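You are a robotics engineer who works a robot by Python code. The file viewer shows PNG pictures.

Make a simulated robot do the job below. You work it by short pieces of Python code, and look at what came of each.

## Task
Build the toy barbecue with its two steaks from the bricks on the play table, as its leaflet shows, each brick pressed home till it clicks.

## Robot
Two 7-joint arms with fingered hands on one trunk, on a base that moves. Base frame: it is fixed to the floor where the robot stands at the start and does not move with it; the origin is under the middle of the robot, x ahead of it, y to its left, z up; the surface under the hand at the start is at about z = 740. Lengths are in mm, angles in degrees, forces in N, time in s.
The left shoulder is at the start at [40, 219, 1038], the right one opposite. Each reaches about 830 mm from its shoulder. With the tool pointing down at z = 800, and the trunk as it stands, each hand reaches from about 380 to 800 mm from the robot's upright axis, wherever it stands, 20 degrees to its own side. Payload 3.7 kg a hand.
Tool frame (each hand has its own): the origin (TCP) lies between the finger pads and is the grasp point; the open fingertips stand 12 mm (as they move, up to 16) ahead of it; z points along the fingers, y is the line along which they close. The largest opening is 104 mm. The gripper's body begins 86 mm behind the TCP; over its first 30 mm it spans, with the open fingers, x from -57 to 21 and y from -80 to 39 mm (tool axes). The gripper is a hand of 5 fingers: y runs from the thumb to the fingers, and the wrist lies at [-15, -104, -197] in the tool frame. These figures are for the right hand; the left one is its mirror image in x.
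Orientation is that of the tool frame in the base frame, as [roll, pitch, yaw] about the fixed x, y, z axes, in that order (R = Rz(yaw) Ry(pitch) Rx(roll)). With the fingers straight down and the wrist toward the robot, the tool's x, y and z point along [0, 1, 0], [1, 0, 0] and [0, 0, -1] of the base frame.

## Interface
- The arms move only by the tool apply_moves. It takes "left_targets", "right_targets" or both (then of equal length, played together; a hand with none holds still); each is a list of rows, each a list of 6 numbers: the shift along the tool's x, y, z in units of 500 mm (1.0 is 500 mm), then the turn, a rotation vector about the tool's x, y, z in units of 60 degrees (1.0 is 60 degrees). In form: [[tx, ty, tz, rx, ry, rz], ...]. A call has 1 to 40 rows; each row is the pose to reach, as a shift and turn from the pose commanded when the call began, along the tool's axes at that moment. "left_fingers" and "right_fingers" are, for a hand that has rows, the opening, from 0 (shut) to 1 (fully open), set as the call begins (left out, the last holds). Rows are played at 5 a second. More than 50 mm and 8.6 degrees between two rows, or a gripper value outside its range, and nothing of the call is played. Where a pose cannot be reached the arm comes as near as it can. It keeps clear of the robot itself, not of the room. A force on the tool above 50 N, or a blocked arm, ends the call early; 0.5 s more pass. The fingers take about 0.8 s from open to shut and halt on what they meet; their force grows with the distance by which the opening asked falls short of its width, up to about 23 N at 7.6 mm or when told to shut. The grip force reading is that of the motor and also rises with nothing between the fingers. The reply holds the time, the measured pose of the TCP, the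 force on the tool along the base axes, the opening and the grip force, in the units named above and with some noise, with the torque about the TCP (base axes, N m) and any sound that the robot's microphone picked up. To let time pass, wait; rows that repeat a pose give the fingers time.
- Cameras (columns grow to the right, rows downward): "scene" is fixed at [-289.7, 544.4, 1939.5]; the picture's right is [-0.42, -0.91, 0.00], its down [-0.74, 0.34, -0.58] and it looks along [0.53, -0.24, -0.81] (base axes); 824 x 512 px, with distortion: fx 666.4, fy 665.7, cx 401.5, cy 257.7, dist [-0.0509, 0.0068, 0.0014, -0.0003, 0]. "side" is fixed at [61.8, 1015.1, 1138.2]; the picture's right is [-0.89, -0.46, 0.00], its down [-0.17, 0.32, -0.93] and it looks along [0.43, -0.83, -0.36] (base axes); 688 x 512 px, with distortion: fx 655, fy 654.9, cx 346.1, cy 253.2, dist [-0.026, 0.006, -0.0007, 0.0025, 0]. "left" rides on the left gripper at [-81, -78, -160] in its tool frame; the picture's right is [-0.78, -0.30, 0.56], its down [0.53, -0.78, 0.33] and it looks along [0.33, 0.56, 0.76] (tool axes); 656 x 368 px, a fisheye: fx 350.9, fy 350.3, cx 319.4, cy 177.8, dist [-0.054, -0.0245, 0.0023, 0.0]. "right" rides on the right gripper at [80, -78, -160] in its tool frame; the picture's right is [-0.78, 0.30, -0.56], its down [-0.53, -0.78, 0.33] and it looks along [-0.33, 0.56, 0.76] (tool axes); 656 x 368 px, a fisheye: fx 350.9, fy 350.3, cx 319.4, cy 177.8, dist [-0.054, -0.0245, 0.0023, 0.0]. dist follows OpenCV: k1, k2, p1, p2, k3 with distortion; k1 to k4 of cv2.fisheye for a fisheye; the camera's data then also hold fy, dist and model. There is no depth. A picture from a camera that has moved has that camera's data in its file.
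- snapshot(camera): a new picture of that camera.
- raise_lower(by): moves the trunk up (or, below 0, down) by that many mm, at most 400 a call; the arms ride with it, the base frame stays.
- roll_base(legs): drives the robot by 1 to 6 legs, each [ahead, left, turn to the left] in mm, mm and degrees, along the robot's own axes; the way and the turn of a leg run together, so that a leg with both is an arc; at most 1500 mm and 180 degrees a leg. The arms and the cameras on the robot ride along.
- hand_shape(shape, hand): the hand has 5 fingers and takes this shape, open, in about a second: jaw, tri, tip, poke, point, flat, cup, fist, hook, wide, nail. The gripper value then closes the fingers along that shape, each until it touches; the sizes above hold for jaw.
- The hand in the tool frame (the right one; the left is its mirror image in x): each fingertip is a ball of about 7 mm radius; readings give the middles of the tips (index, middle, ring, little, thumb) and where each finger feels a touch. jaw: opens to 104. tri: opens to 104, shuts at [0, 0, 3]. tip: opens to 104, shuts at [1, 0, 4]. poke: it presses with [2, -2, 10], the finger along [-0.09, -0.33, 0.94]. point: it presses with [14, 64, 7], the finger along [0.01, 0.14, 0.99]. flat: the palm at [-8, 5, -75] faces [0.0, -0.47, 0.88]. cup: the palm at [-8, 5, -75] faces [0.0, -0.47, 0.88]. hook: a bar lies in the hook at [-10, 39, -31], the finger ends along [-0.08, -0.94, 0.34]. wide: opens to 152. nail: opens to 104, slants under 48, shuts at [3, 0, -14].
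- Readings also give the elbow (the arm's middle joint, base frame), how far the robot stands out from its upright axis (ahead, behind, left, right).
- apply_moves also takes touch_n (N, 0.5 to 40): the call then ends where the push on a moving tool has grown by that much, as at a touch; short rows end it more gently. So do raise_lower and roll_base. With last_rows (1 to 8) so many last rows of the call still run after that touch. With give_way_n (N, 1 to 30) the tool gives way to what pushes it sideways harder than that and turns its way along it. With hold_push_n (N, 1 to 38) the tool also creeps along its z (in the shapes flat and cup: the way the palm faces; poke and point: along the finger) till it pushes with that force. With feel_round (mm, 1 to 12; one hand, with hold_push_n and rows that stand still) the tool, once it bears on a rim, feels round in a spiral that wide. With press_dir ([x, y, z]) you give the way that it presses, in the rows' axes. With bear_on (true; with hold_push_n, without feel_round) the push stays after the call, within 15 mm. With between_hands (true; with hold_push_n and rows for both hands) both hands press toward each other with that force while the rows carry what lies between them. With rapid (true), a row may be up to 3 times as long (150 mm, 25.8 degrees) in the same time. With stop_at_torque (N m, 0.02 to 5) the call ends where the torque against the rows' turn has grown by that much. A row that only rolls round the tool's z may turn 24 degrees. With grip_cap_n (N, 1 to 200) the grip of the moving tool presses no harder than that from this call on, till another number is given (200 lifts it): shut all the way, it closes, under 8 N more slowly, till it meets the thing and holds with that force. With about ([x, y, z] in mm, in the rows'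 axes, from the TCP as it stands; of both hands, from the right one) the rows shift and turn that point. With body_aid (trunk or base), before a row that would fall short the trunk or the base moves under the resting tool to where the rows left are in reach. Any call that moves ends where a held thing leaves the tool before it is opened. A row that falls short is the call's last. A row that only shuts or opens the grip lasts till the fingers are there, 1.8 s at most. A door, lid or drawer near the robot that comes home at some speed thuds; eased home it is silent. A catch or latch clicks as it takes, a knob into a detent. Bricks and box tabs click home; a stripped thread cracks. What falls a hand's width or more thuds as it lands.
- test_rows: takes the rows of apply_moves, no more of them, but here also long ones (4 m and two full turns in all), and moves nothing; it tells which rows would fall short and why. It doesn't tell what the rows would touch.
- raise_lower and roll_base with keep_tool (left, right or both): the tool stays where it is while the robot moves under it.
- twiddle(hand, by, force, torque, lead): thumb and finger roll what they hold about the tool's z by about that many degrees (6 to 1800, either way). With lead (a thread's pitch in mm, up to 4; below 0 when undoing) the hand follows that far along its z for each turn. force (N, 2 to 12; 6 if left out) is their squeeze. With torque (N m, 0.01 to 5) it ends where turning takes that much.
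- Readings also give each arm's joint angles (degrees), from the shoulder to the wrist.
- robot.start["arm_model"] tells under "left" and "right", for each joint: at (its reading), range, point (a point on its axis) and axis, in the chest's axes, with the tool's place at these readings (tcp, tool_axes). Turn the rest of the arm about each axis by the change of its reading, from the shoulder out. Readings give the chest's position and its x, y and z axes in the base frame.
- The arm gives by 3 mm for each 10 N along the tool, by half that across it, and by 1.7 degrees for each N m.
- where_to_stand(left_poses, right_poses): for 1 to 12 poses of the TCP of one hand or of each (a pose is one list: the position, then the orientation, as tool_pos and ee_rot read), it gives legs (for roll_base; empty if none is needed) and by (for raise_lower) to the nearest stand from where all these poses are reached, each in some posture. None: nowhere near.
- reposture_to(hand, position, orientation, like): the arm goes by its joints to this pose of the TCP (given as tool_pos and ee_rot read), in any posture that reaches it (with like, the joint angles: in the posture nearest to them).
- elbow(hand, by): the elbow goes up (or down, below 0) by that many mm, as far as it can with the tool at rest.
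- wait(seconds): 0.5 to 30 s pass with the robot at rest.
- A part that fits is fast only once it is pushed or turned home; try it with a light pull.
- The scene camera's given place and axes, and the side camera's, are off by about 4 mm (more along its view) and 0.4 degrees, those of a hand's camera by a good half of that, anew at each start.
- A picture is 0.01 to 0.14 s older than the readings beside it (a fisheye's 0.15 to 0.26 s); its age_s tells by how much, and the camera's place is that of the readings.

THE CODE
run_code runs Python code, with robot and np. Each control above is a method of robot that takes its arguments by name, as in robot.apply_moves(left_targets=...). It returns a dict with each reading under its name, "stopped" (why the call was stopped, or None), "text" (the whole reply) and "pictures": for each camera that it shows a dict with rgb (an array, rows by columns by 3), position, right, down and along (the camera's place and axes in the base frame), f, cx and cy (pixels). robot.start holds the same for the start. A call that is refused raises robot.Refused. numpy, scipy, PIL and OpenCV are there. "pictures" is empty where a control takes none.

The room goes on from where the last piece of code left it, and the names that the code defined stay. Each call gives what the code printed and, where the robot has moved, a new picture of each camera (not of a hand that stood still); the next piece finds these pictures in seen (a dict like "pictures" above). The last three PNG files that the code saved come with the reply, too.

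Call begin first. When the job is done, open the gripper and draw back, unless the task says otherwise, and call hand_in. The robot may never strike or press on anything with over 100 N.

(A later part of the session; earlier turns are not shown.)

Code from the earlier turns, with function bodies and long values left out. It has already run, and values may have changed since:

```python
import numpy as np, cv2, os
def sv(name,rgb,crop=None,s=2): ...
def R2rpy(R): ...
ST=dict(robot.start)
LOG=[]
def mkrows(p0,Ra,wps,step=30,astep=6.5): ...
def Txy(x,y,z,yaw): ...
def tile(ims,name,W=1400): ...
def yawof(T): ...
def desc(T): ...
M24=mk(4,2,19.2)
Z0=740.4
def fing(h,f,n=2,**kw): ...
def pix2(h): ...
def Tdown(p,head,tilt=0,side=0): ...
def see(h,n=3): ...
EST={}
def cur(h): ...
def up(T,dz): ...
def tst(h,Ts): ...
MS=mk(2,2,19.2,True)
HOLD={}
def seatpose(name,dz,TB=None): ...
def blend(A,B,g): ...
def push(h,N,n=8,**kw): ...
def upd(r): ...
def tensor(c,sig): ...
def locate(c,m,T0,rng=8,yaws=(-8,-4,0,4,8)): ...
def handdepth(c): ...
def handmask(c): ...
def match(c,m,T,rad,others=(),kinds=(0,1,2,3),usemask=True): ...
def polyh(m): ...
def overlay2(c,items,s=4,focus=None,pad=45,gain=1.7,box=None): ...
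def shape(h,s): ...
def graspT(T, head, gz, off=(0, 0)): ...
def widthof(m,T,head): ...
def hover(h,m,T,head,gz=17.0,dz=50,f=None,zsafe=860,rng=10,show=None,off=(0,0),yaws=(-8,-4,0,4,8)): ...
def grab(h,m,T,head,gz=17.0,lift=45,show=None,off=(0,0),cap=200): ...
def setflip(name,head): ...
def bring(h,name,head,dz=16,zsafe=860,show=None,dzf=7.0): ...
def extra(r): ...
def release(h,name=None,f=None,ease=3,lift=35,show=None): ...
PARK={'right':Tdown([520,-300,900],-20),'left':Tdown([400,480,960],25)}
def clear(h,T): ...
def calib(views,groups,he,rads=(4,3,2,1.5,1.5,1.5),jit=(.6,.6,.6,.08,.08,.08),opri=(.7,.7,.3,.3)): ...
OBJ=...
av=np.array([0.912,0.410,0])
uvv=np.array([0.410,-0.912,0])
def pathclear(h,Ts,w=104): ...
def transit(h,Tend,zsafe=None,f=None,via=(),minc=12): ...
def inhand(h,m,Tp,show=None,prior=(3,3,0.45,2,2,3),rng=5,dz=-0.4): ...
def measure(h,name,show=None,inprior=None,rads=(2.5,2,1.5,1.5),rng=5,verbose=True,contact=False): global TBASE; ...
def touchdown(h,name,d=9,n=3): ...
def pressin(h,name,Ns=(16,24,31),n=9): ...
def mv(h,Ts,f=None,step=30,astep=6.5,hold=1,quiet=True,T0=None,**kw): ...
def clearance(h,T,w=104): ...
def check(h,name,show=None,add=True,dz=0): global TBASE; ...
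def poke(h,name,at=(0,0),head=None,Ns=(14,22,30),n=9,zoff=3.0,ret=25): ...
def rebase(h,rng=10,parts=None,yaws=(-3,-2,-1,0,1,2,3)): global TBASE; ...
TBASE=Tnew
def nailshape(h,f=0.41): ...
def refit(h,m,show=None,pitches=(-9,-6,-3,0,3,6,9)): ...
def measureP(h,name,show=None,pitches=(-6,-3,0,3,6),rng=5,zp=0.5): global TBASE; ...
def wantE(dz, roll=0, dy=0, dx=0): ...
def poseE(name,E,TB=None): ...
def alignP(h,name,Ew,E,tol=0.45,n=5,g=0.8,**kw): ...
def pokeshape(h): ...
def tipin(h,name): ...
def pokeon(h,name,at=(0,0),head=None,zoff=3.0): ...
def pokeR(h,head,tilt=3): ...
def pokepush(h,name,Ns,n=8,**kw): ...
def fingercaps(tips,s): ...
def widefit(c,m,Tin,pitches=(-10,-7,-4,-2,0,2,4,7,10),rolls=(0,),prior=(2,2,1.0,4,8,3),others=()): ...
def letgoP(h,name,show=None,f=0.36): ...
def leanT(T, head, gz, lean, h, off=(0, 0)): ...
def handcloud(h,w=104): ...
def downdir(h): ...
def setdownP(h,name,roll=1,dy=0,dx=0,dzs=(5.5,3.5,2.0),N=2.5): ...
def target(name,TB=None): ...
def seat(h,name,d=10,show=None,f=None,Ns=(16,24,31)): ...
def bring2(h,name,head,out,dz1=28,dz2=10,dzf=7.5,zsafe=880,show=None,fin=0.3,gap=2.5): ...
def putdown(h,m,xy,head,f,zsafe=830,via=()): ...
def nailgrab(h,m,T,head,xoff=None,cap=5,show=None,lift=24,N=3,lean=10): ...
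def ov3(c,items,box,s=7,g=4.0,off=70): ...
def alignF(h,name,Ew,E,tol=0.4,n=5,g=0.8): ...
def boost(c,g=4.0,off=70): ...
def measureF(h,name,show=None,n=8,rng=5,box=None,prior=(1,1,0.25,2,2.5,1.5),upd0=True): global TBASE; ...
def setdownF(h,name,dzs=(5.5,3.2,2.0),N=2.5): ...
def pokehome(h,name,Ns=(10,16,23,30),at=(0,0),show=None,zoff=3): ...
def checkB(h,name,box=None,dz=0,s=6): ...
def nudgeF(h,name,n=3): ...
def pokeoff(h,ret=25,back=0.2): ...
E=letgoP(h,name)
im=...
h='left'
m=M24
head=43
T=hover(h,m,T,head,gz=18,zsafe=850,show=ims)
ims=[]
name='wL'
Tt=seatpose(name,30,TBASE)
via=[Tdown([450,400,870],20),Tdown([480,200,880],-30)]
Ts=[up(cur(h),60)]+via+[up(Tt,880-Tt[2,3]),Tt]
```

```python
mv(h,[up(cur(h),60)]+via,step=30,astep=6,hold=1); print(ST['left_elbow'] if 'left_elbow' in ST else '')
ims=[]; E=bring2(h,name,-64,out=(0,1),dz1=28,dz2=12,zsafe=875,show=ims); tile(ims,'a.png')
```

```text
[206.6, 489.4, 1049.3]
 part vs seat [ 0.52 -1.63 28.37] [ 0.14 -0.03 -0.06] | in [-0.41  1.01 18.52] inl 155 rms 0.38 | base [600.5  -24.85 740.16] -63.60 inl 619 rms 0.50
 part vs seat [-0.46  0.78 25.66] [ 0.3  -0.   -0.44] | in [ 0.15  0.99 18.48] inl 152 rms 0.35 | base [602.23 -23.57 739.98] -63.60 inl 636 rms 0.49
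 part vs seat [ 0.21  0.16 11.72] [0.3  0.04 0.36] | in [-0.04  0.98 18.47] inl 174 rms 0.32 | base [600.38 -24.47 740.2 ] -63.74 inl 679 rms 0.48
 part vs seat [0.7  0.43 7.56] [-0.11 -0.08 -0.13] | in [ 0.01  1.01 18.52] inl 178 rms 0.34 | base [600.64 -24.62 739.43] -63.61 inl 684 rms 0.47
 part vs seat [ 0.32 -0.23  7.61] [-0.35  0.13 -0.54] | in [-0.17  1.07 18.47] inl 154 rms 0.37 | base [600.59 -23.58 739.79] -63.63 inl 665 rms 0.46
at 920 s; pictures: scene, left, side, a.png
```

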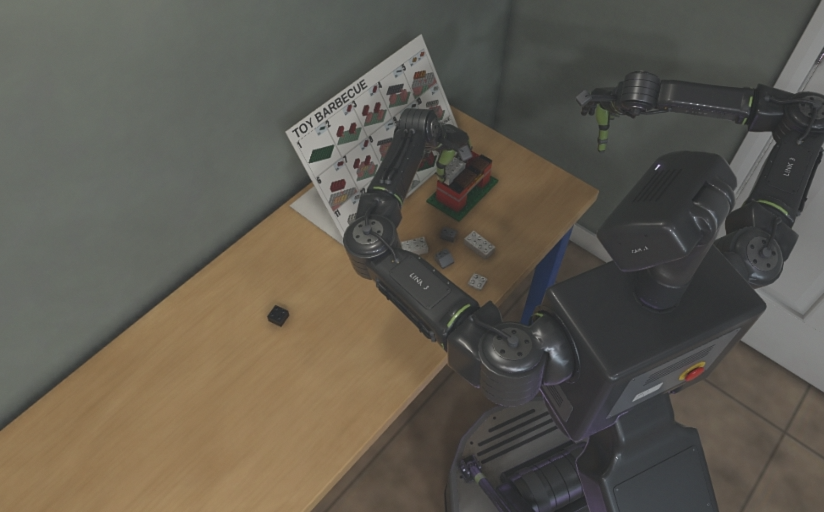

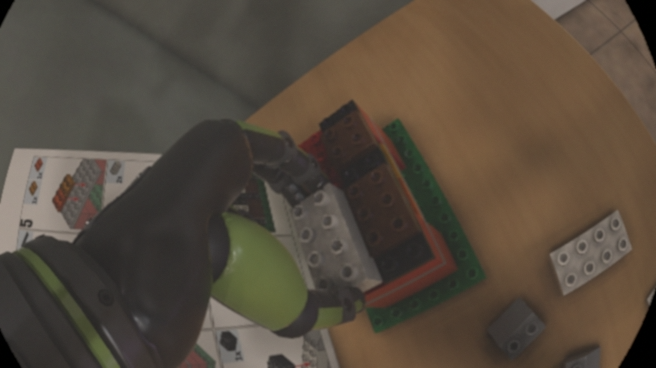

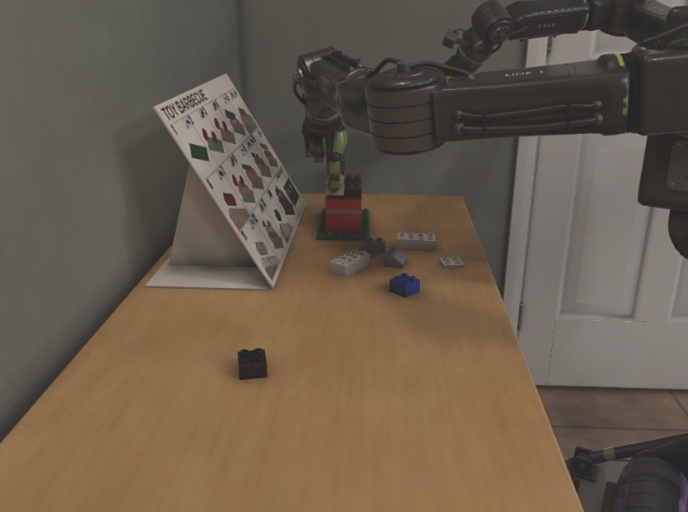

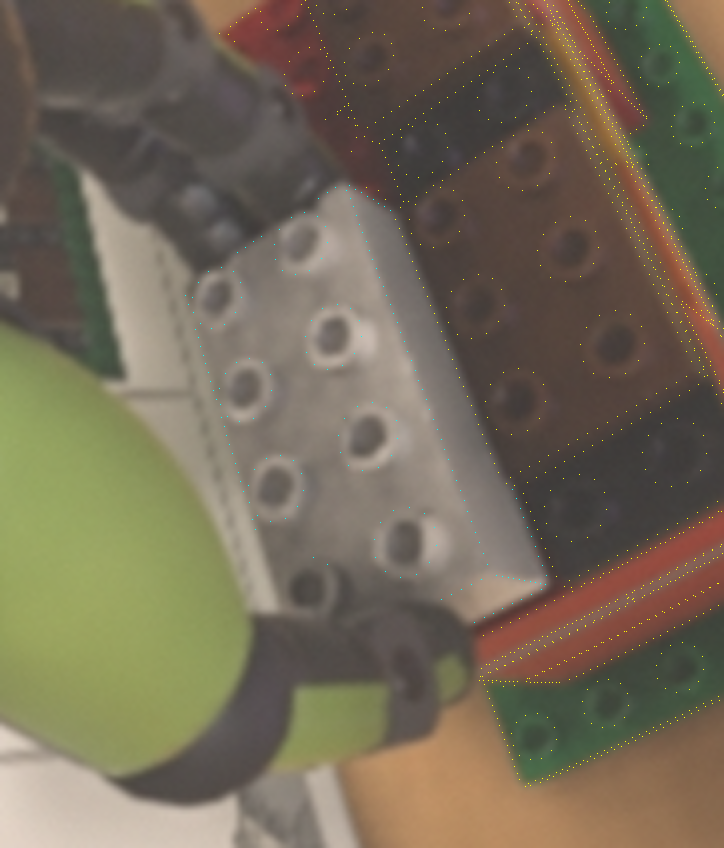

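```python
ims=[]; ok=seat(h,name,show=ims,f=0.74)
if not ims: measure(h,name,show=ims,contact=True)
tile(ims,'a.png')
```

```text
left t=924.3 pos=[600.5, 12.4, 833.1] rot=[179.9, 0.2, 26.3] F=[-0.3, 1.5, 0.3] T=[0.02, 0.01, 0.04] w=52.2 gf=23.1 | err 6.8 0.0 stopped in row 7 (left hand): the force on the tool changed by as much as was asked;  []
 part vs seat [0.04 0.09 3.29] [ 0.45  0.02 -0.02] | in [ 0.6   1.32 18.94] inl 154 rms 0.38 | base [601.03 -24.57 740.21] -63.90 inl 667 rms 0.48
left t=929.5 pos=[600.3, 14.0, 831.6] rot=[179.5, 0.0, 26.3] F=[-0.5, 1.6, 15.2] T=[0.04, 0.05, 0.02] w=52.4 gf=22.9 [-1.45, 1.79, 13.15] | stop: None []
 part vs seat [0.48 0.59 2.2 ] [ 1.24 -0.6  -0.02] | in [ 1.2   1.19 18.59] inl 147 rms 0.42 | base [601.36 -24.45 740.32] -63.93 inl 702 rms 0.47
  >> heard: click
left t=934.4 pos=[600.9, 11.7, 826.6] rot=[179.1, -0.1, 26.3] F=[-2.2, 3.0, 23.7] T=[0.05, 0.02, 0.02] w=52.7 gf=22.8 [-1.08, 2.89, 21.06] | stop: None []
 part vs seat [ 0.34  0.86 -0.85] [ 1.79 -0.23 -0.1 ] | in [ 1.48  0.5  17.55] inl 133 rms 0.44 | base [601.38 -25.22 740.11] -63.93 inl 697 rms 0.46
CLICK
left t=939.2 pos=[601.3, 11.7, 827.3] rot=[179.5, 0.2, 26.3] F=[1.3, -0.4, 2.7] T=[-0.11, -0.04, 0.05] w=52.7 gf=22.7 [-0.29, 0.62, 7.45] | stop: None []
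 CHECK wL [-0.2  -0.23  0.23] [-0.3  -0.05  0.13] inl 194 rms 0.39 | base [600.27 -24.39 740.28] -63.93 inl 631 rms 0.50
at 944 s; pictures: scene, left, side, a.png
```

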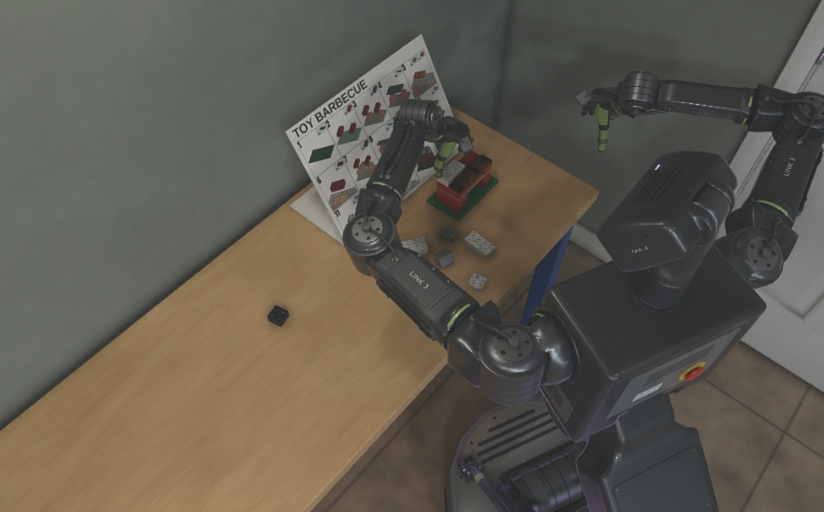

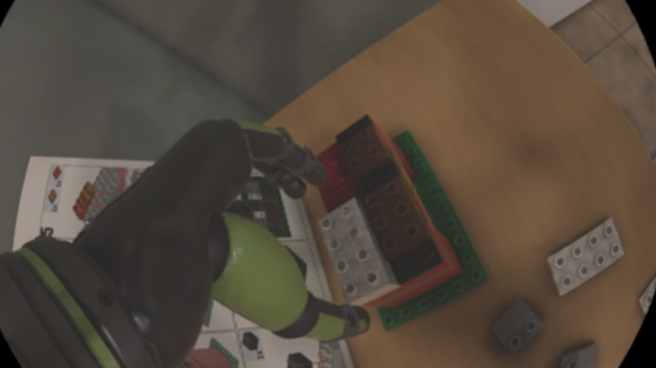

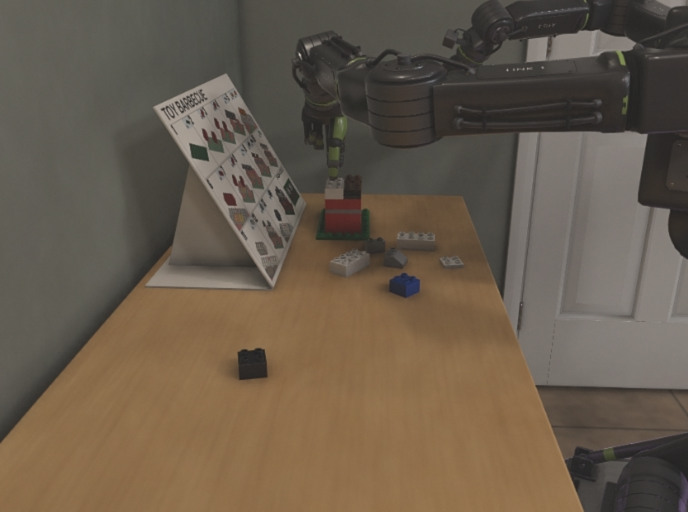

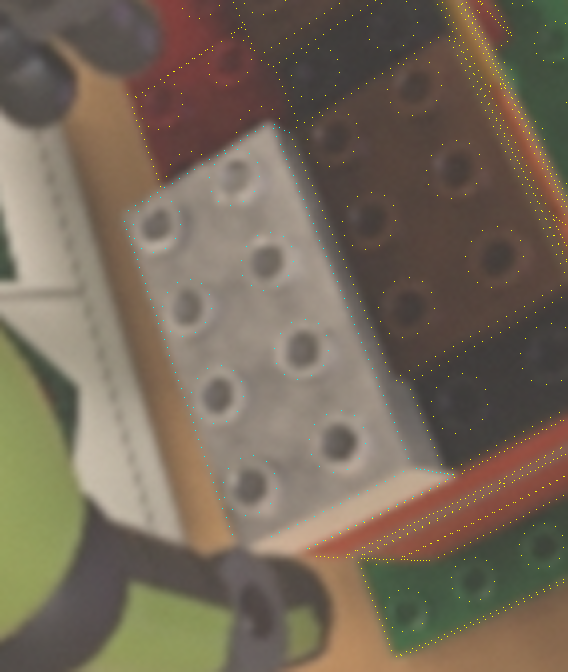

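```python
mv(h,[up(cur(h),20),Tdown([490,130,860],-30),Tdown([470,150,830],-10)],hold=3)
c=see(h,6); sv('b.png',np.clip(c['rgb']*1.6,0,255),s=2)
print({k:v for k,v in MS.items() if np.ndim(v)==0})
res={}
for nm,p,y0 in (('S1',(495,67),-50),('S2',(440,107),-175)):
    best=[]
    for y in range(-180,180,15):
        try:
            T,i=locate(c,MS,Txy(p[0],p[1],Z0,y),12,(-5,0,5)); best.append((i['inl'],i['rms'],T))
        except Exception as e: pass
    best.sort(key=lambda q:-q[0]); res[nm]=best[0][2]
    for b in best[:3]: print(nm,'%.0f %.2f'%b[:2],desc(b[2]))
tile([overlay2(c,[(MS,res[k])],6,pad=20) for k in res],'a.png')
```

```text
{'nx': 2, 'ny': 2, 'H': 19.2, 'slope': True}
S1 61 0.39 xyz=[497.83  67.07 740.4 ] rpy=[  0.     0.   -46.65]
S1 46 0.53 xyz=[497.8   66.53 740.4 ] rpy=[  0.     0.   -49.73]
S1 36 0.51 xyz=[497.73  68.91 740.4 ] rpy=[  0.     0.   -37.87]
S2 67 0.44 xyz=[438.38 109.18 740.4 ] rpy=[   0.      0.   -171.67]
S2 67 0.44 xyz=[438.38 109.18 740.4 ] rpy=[   0.      0.   -171.67]
S2 39 0.52 xyz=[439.61 109.41 740.4 ] rpy=[  0.     0.   -81.83]
at 953 s; pictures: scene, left, side, b.png, a.png
```

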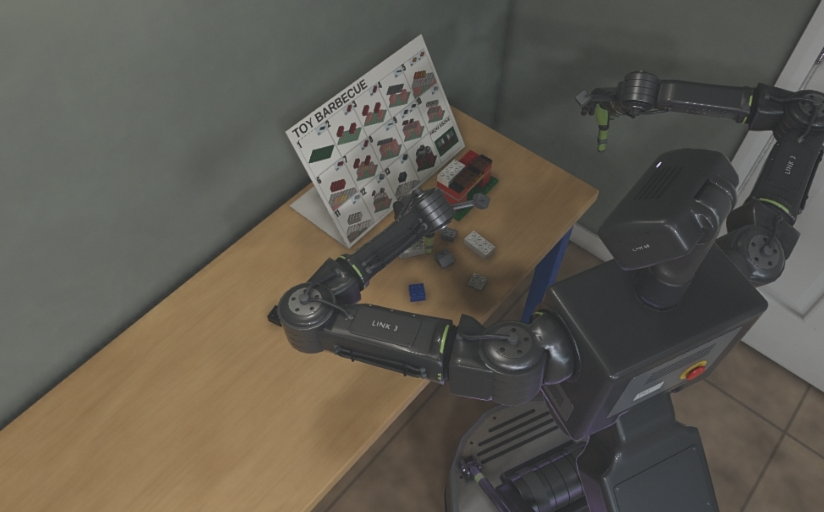

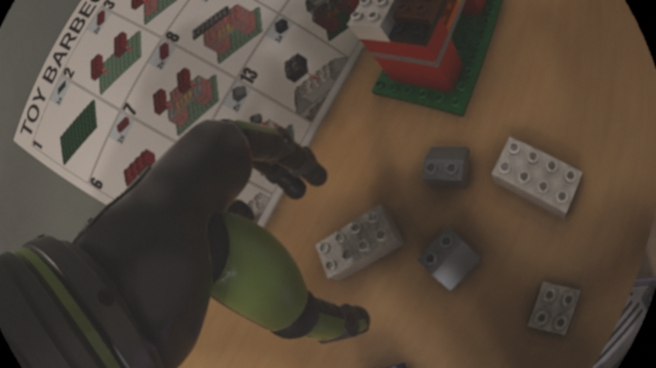

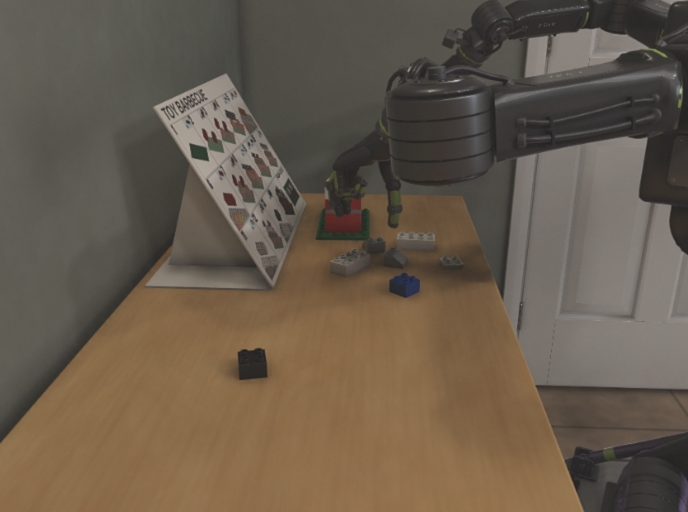

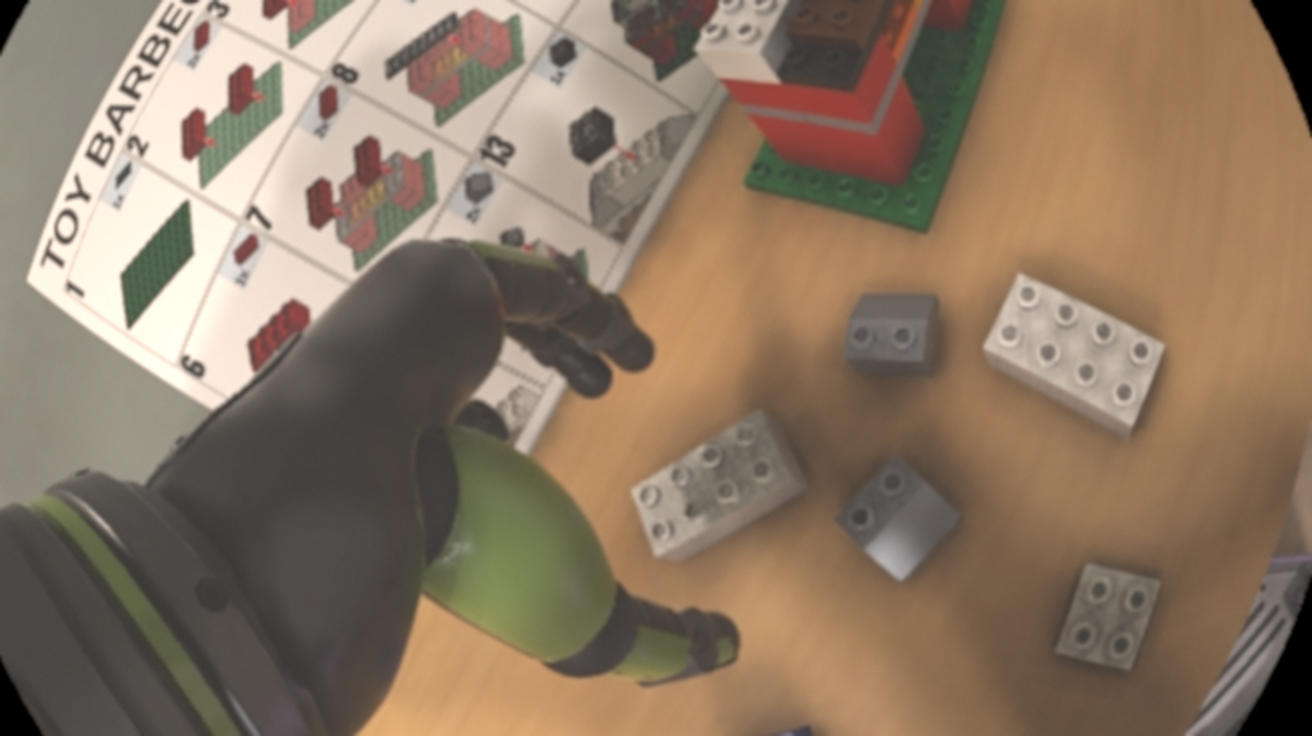

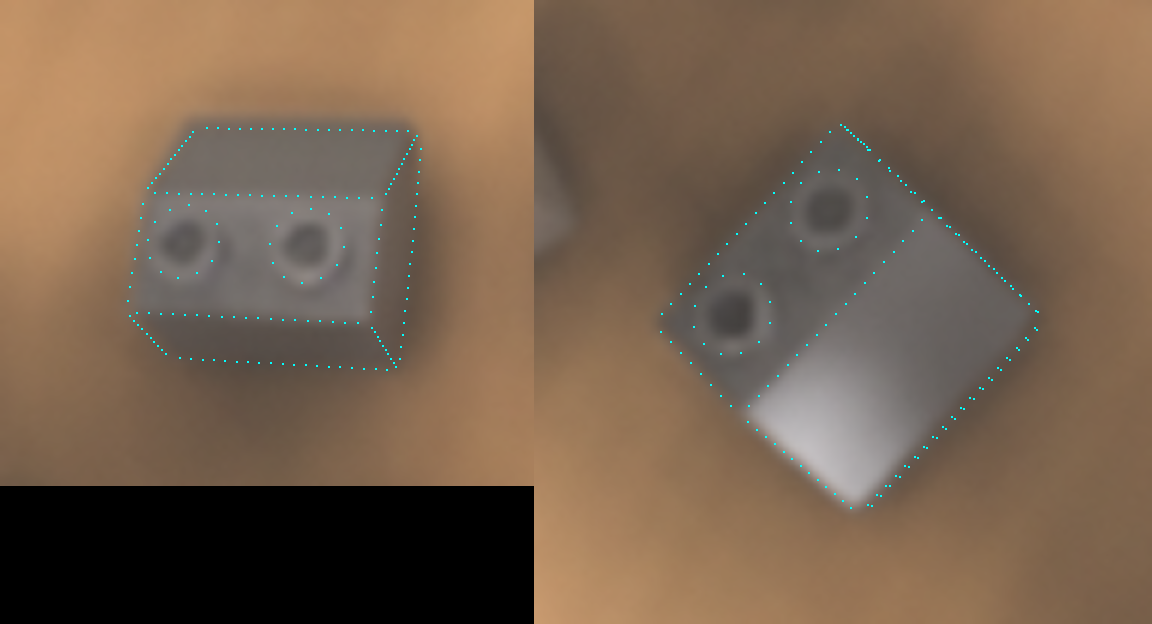

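```python
OBJ['S1']=(MS,res['S1']); OBJ['S2']=(MS,res['S2']); print(type(OBJ['W2']))
transit('left',Tdown([420,400,880],20),870)
h='right'; m=M24; T=OBJ['W2'][1] if isinstance(OBJ['W2'],tuple) else OBJ['W2']; print(desc(T))
head=-69.7; ims=[]
T=hover(h,m,T,head,gz=19.5,zsafe=880,show=ims,off=(20,0),f=0.5); tile(ims,'a.png')
```

```text
<class 'tuple'>
xyz=[437.8  20.7 740.4] rpy=[ 0.   0.  20.3]
 found xyz=[439.45  21.6  740.4 ] rpy=[ 0.    0.   20.16] inl 166 rms 0.29
at 963 s; pictures: scene, right, left, side, a.png
```

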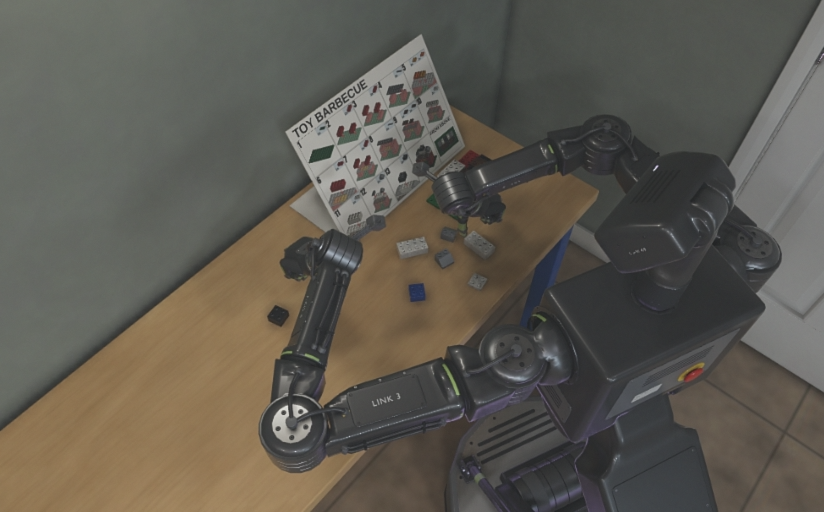

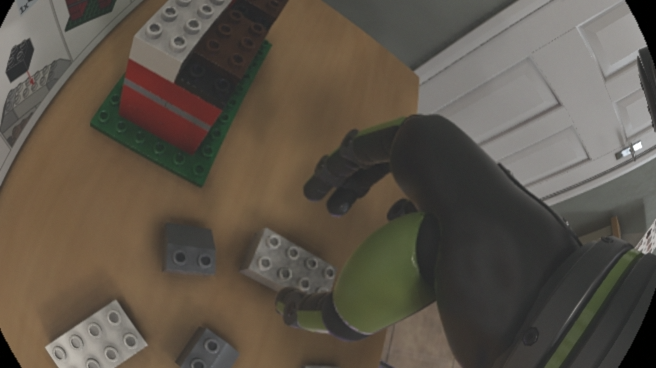

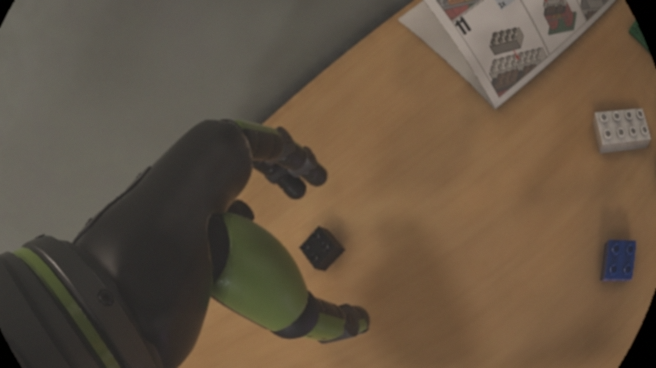

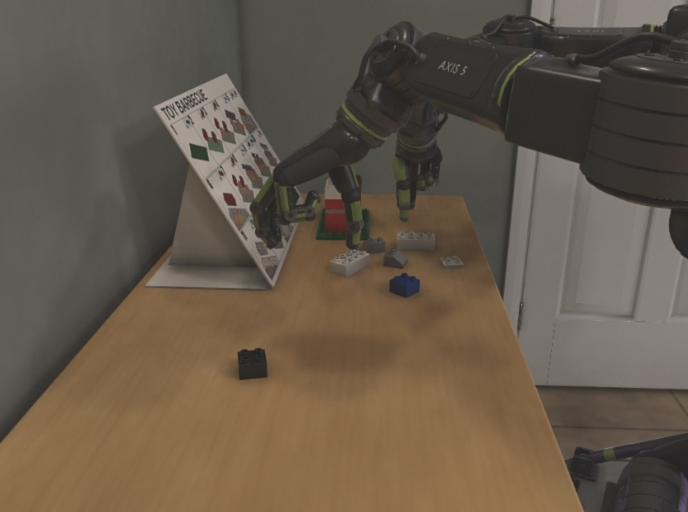

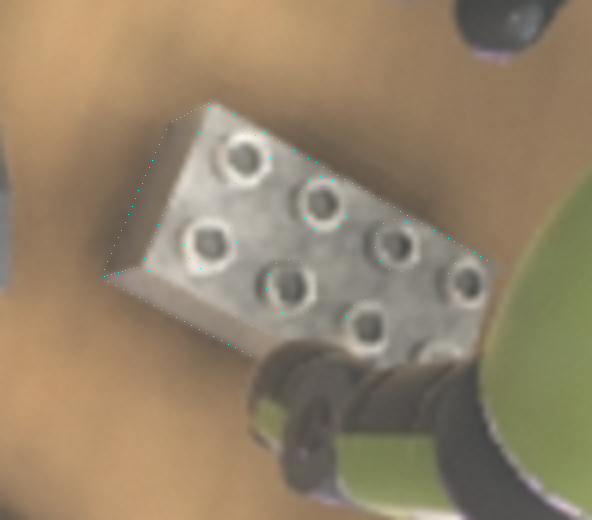

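```python
ims=[]; grab(h,m,T,-69.8,gz=19.5,show=ims,off=(19.7,0)); tile(ims,'a.png'); print(ST['right_touch'],ST['right_fingertips'])
```

```text
found xyz=[438.45  20.75 740.4 ] rpy=[ 0.    0.   19.95] inl 120 rms 0.30
 before grip xyz=[-20.38   0.61  20.88] rpy=[179.97  -0.06  -0.04]
  right t=967.0 pos=[457.3, 26.8, 761.7] rot=[-179.9, -0.1, 20.2] F=[0.1, -0.5, 0.3] T=[-0.06, -0.02, 0.0] w=21.5 gf=22.6 [[7.6, 14.3, 5.3], [-10.3, 14.1, 3.8], None, None, [-0.3, -17.3, 3.9]]
 in hand xyz=[-20.8   -0.67  20.4 ] rpy=[-179.68   -0.54   -1.92] inl 75 rms 0.36 w 21.5 22.4
[[7.9, 13.4, 5.5], [-9.5, 14.3, 4.4], None, None, [0.0, -16.7, 3.1]] [[8.2, 18.0, 5.0], [-8.8, 18.6, 3.5], [-24.3, -4.1, -65.9], [-37.9, -6.0, -71.5], [-0.4, -21.6, 2.9]]
at 969 s; pictures: scene, right, side, a.png
```

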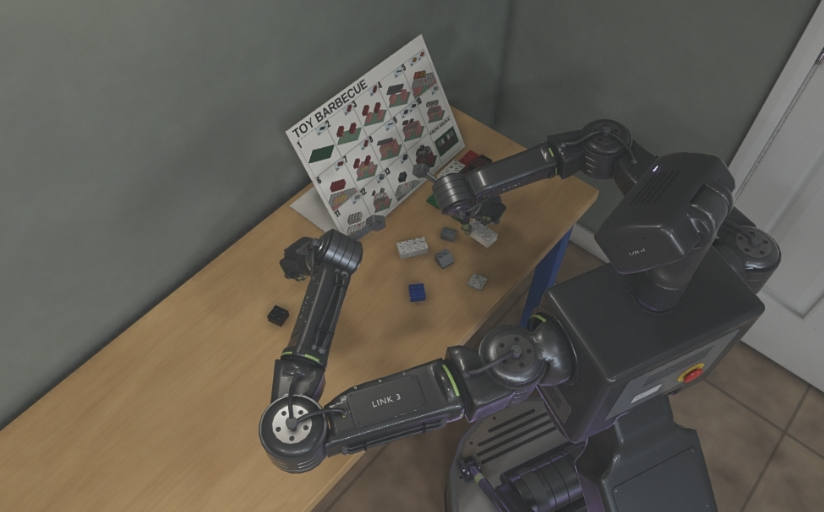

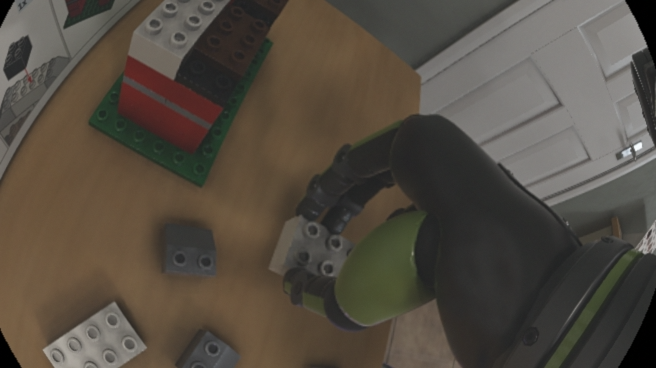

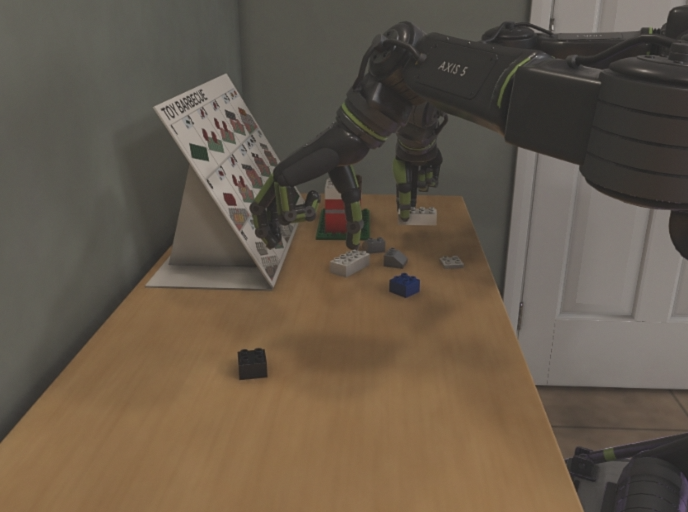

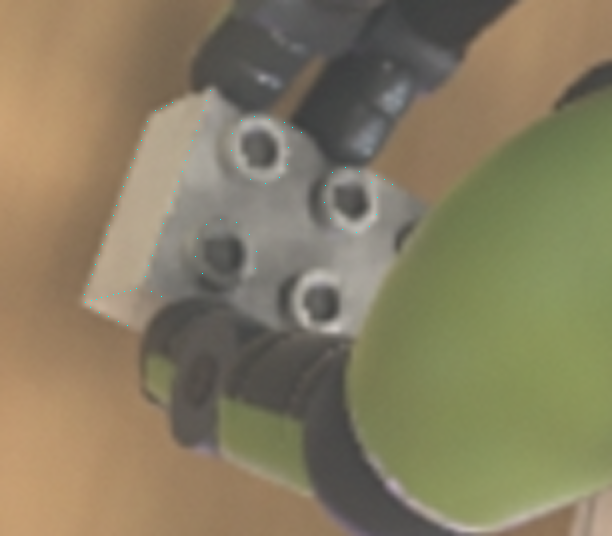

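```python
name='wR'; HOLD['TB']=None; HOLD['bias']=(2.5,2.5); setflip(name,26); Tt=seatpose(name,29,TBASE)
via=[Tdown([480,-20,880],-25)]
Ts=[up(cur(h),880-cur(h)[2,3])]+via+[up(Tt,880-Tt[2,3]),Tt]; print(tst(h,Ts),pathclear(h,Ts,50).min(0))
mv(h,Ts[:3],step=25,astep=5,hold=2)
inhand(h,m,HOLD['Tin'],dz=0,prior=(1,1,0.45,2,2,3),rng=2)
ims=[]; E=bring2(h,name,26,out=(1,1),dz1=29,dz2=13,zsafe=870,show=ims,fin=0.4); tile(ims,'a.png'); print(ST['right_touch'])
```

```text
every row is in reach 80.63790715654227
 in hand xyz=[-20.71  -0.76  20.35] rpy=[-179.18   -1.12   -2.14] inl 82 rms 0.34 w 20.9 22.8
 part vs seat [ 0.08 -0.27 26.8 ] [ 0.01 -0.29  1.04] | in [-20.49  -0.73  20.33] inl 75 rms 0.41 | base [600.04 -24.85 741.27] -64.06 inl 1088 rms 0.46
 part vs seat [ 0.73 -0.24 13.44] [-0.57  0.4  -0.94] | in [-20.09  -0.97  20.43] inl 84 rms 0.33 | base [600.25 -24.78 740.46] -64.08 inl 1103 rms 0.50
 part vs seat [-0.53  0.15  8.23] [-0.04  0.12  0.06] | in [-20.22  -0.97  20.43] inl 80 rms 0.36 | base [600.87 -23.9  741.68] -64.04 inl 1195 rms 0.46
 part vs seat [-0.37  0.13  7.78] [ 0.32 -0.02 -0.06] | in [-20.29  -1.03  20.45] inl 74 rms 0.40 | base [600.19 -24.29 741.21] -64.07 inl 1148 rms 0.46
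[[8.9, 13.4, 3.6], [-8.8, 14.6, 3.7], None, None, [0.8, -18.1, 3.9]]
at 978 s; pictures: scene, right, side, a.png
```

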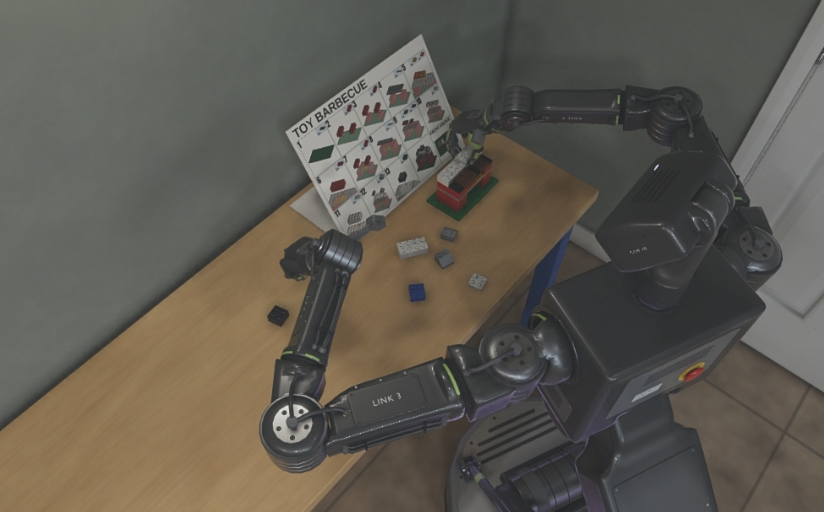

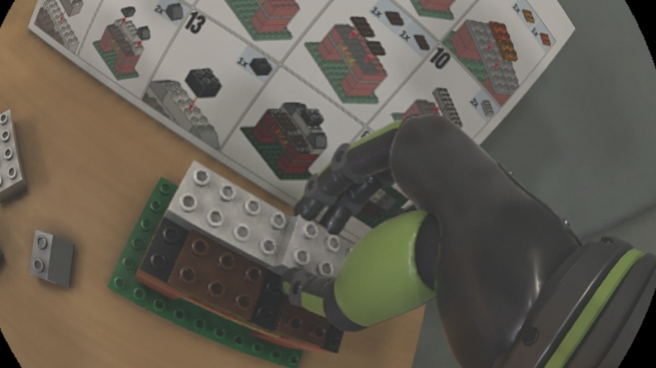

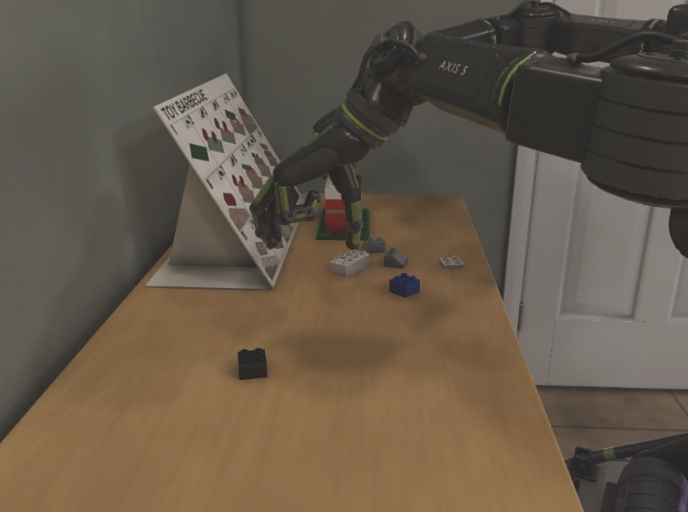

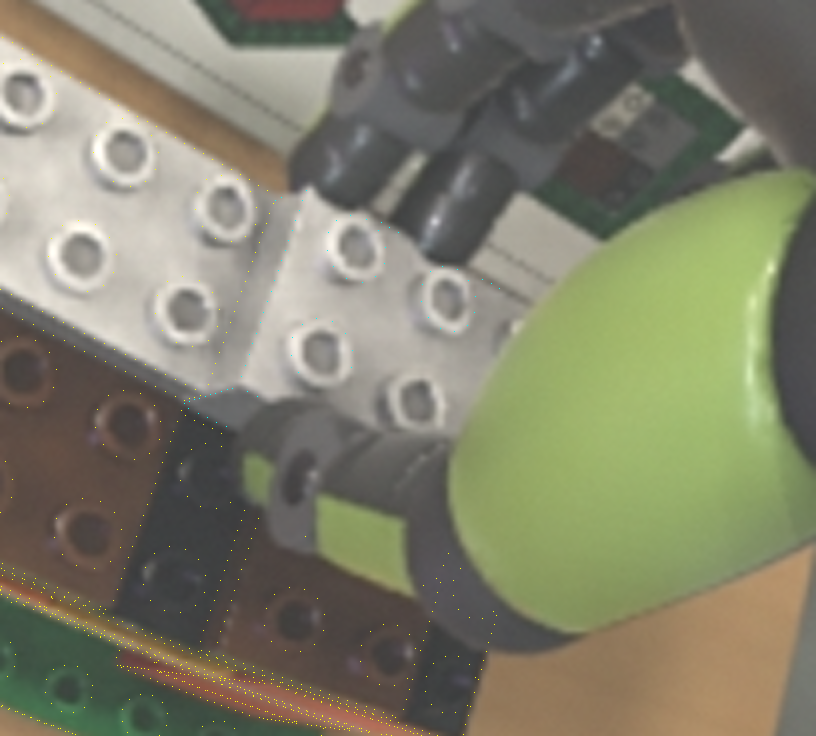

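```python
E=touchdown(h,name,9); r=push(h,5,6); ims=[]; E=measure(h,name,show=ims,contact=True); tile(ims,'a.png'); print(ST['right_touch'])
```

```text
right t=980.6 pos=[622.0, -28.0, 834.6] rot=[179.8, -1.4, 113.9] F=[-1.3, -1.1, 1.1] T=[-0.05, 0.02, 0.03] w=20.8 gf=22.4 | err 3.2 0.1 stopped in row 8 (right hand): the force on the tool changed by as much as was asked; []
 part vs seat [-0.62 -0.33  2.56] [-0.12  0.68 -0.04] | in [-20.53  -0.88  20.39] inl 74 rms 0.33 | base [600.59 -24.2  740.84] -64.23 inl 1150 rms 0.47
right t=981.9 pos=[621.7, -28.1, 834.2] rot=[179.8, -1.4, 113.9] F=[-0.7, 0.6, 6.2] T=[-0.09, 0.12, -0.04] w=21.5 gf=22.7 [-0.78, 0.04, 4.03] | stop: None []
 part vs seat [-0.7  -0.35  2.35] [ 0.08  0.85 -0.22] | in [-20.68  -0.98  20.16] inl 74 rms 0.35 | base [600.18 -24.45 740.9 ] -64.29 inl 1168 rms 0.48
[[9.0, 12.9, 4.6], [-8.8, 13.9, 4.1], None, None, [0.2, -18.9, 4.0]]
at 982 s; pictures: scene, right, side, a.png
```

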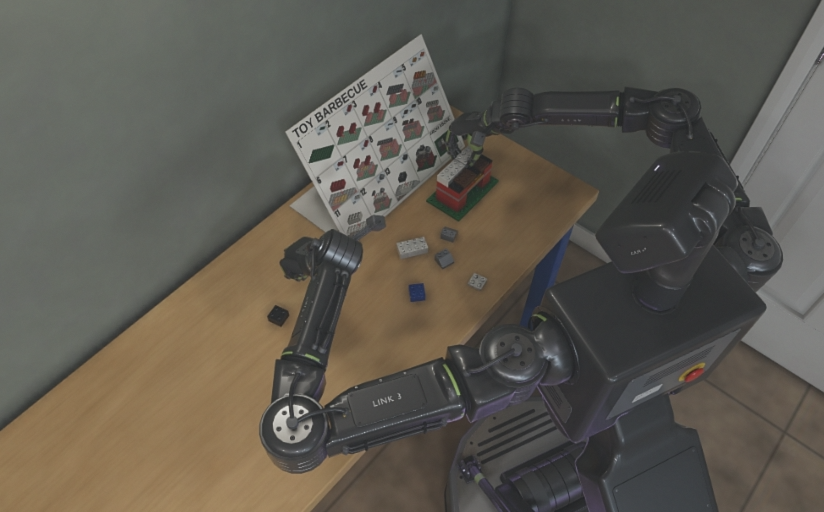

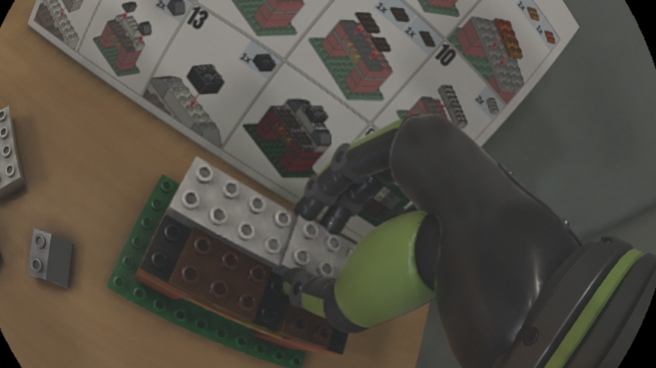

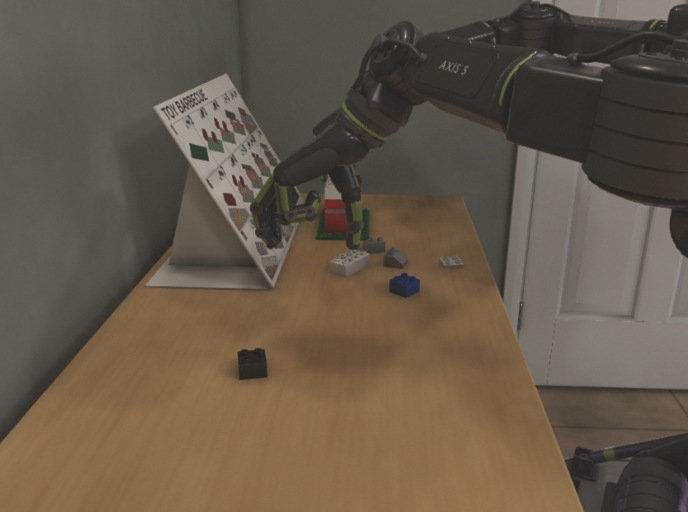

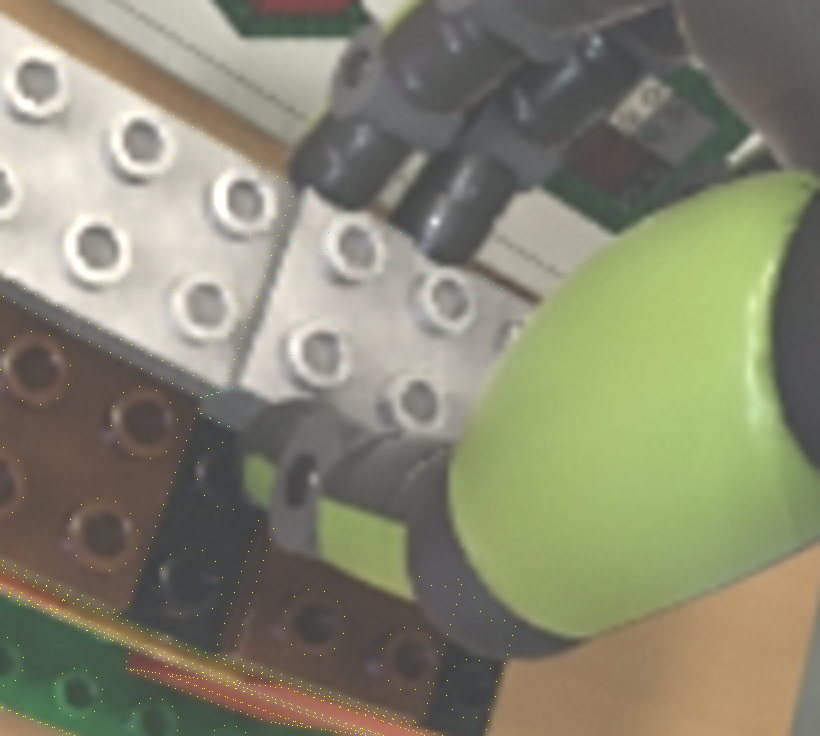

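```python
HOLD['bias']=(0,0)
fing(h,0.42,3); EST[h]=pix2(h); mv(h,up(cur(h),30),step=6,hold=1)
T0=cur(h); mv(h,Tdown(T0[:3,3]+[0,0,15]+45*uvv,yawof(TBASE)+90),hold=3)
ims=[]; E=check(h,name,ims,add=False,dz=3)
if np.hypot(*E[:2,3])<1.0 and abs(R2rpy(E[:3,:3])[2])<1.5:
    ims=[]; ok=pokehome(h,name,Ns=(16,25,31),show=ims)
tile(ims,'a.png')
```

```text
CHECK wR [0.31 0.37 3.09] [ 0.02 -0.51 -0.18] inl 243 rms 0.23 | base [600.48 -24.53 740.79] -64.16 inl 969 rms 0.46
 base [600.47 -23.74 740.74] -64.21 inl 1176 rms 0.42 A=537.9
right t=992.4 pos=[631.1, -48.5, 844.8] rot=[177.2, 0.2, 116.0] F=[-0.2, -0.3, 1.3] T=[-0.03, -0.01, -0.01] w=0.0 gf=0.1 | err 8.8 0.3 stopped in row 7 (right hand): the force on the tool changed by as much as was asked; []
  tip [ 1.33  1.05 11.5 ] [[1.8, 3.3, 8.8], None, None, None, None]
right t=994.1 pos=[630.6, -46.3, 841.5] rot=[176.1, 0.0, 115.6] F=[-0.3, -1.0, 15.9] T=[0.07, -0.02, 0.0] w=0.0 gf=0.1 [0.5, -0.01, 12.09] | stop: None []
  tip [0.32 1.54 8.11] [1.1, 0.0, 3.4]
  >> heard: click
right t=996.0 pos=[634.1, -46.2, 836.8] rot=[175.9, -0.1, 115.6] F=[7.1, 0.2, 20.9] T=[0.11, 0.19, -0.04] w=0.0 gf=0.0 [4.48, 0.19, 21.1] | stop: None []
  tip [-0.67 -3.91  8.31] [3.5, -8.3, -2.1]
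CLICK
 CHECK wR [ 0.25  0.51 -0.76] [ 0.46 -0.5  -0.06] inl 228 rms 0.27 | base [591.99 -27.23 740.64] -64.78 inl 921 rms 0.50
at 999 s; pictures: scene, right, side, a.png
```

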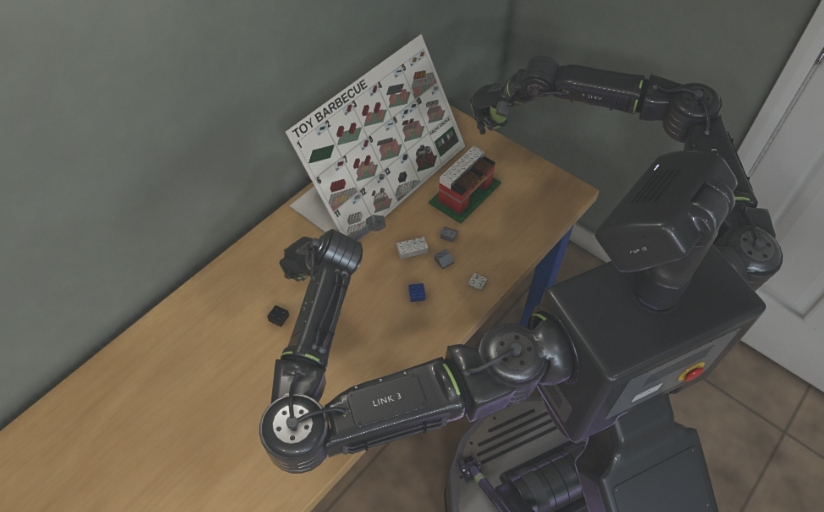

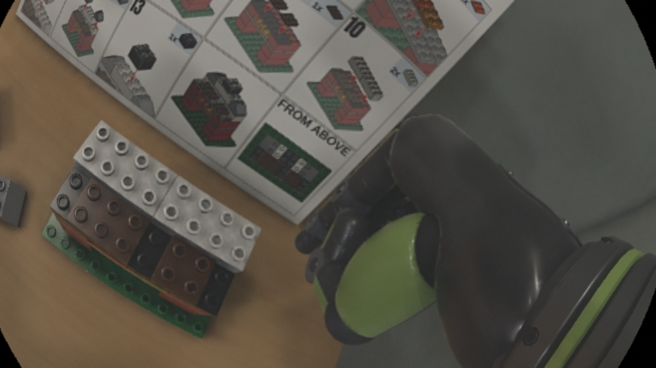

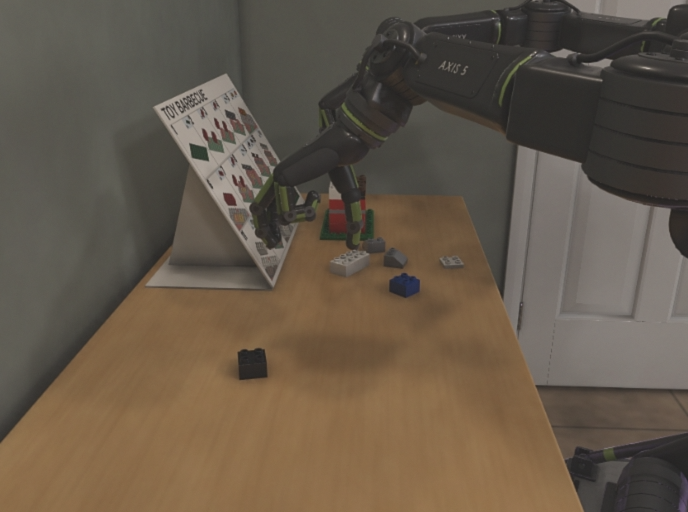

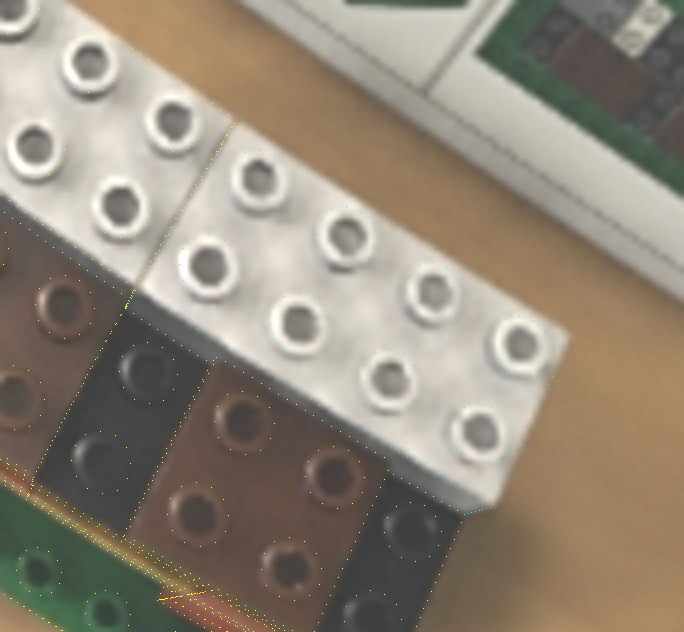

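```python
transit('left',Tdown([420,560,890],30),880)
h='right'; shape(h,'tri'); m,T=OBJ['W1']; head=-8.6; ims=[]
T=hover(h,m,T,head,gz=18,zsafe=885,show=ims)
grab(h,m,T,head,gz=18.5,show=ims); tile(ims,'a.png')
```

```text
found xyz=[495.67 159.39 740.4 ] rpy=[ 0.   0.  81.3] inl 239 rms 0.27
 found xyz=[493.83 158.12 740.4 ] rpy=[ 0.   0.  81.3] inl 197 rms 0.34
 before grip xyz=[-0.22 -0.5  18.42] rpy=[-179.96   -0.04   -0.27]
  right t=1009.9 pos=[493.6, 156.9, 758.1] rot=[180.0, 0.0, 81.1] F=[0.0, -0.4, -0.4] T=[-0.03, 0.01, -0.01] w=25.9 gf=22.7 [[9.8, 16.3, 3.6], [-8.0, 16.0, 2.7], None, None, [-0.4, -15.2, 2.6]]
 in hand xyz=[ 0.46  0.21 17.86] rpy=[-179.72   -0.48   -0.57] inl 150 rms 0.30 w 25.9 23.6
at 1012 s; pictures: scene, right, left, side, a.png
```

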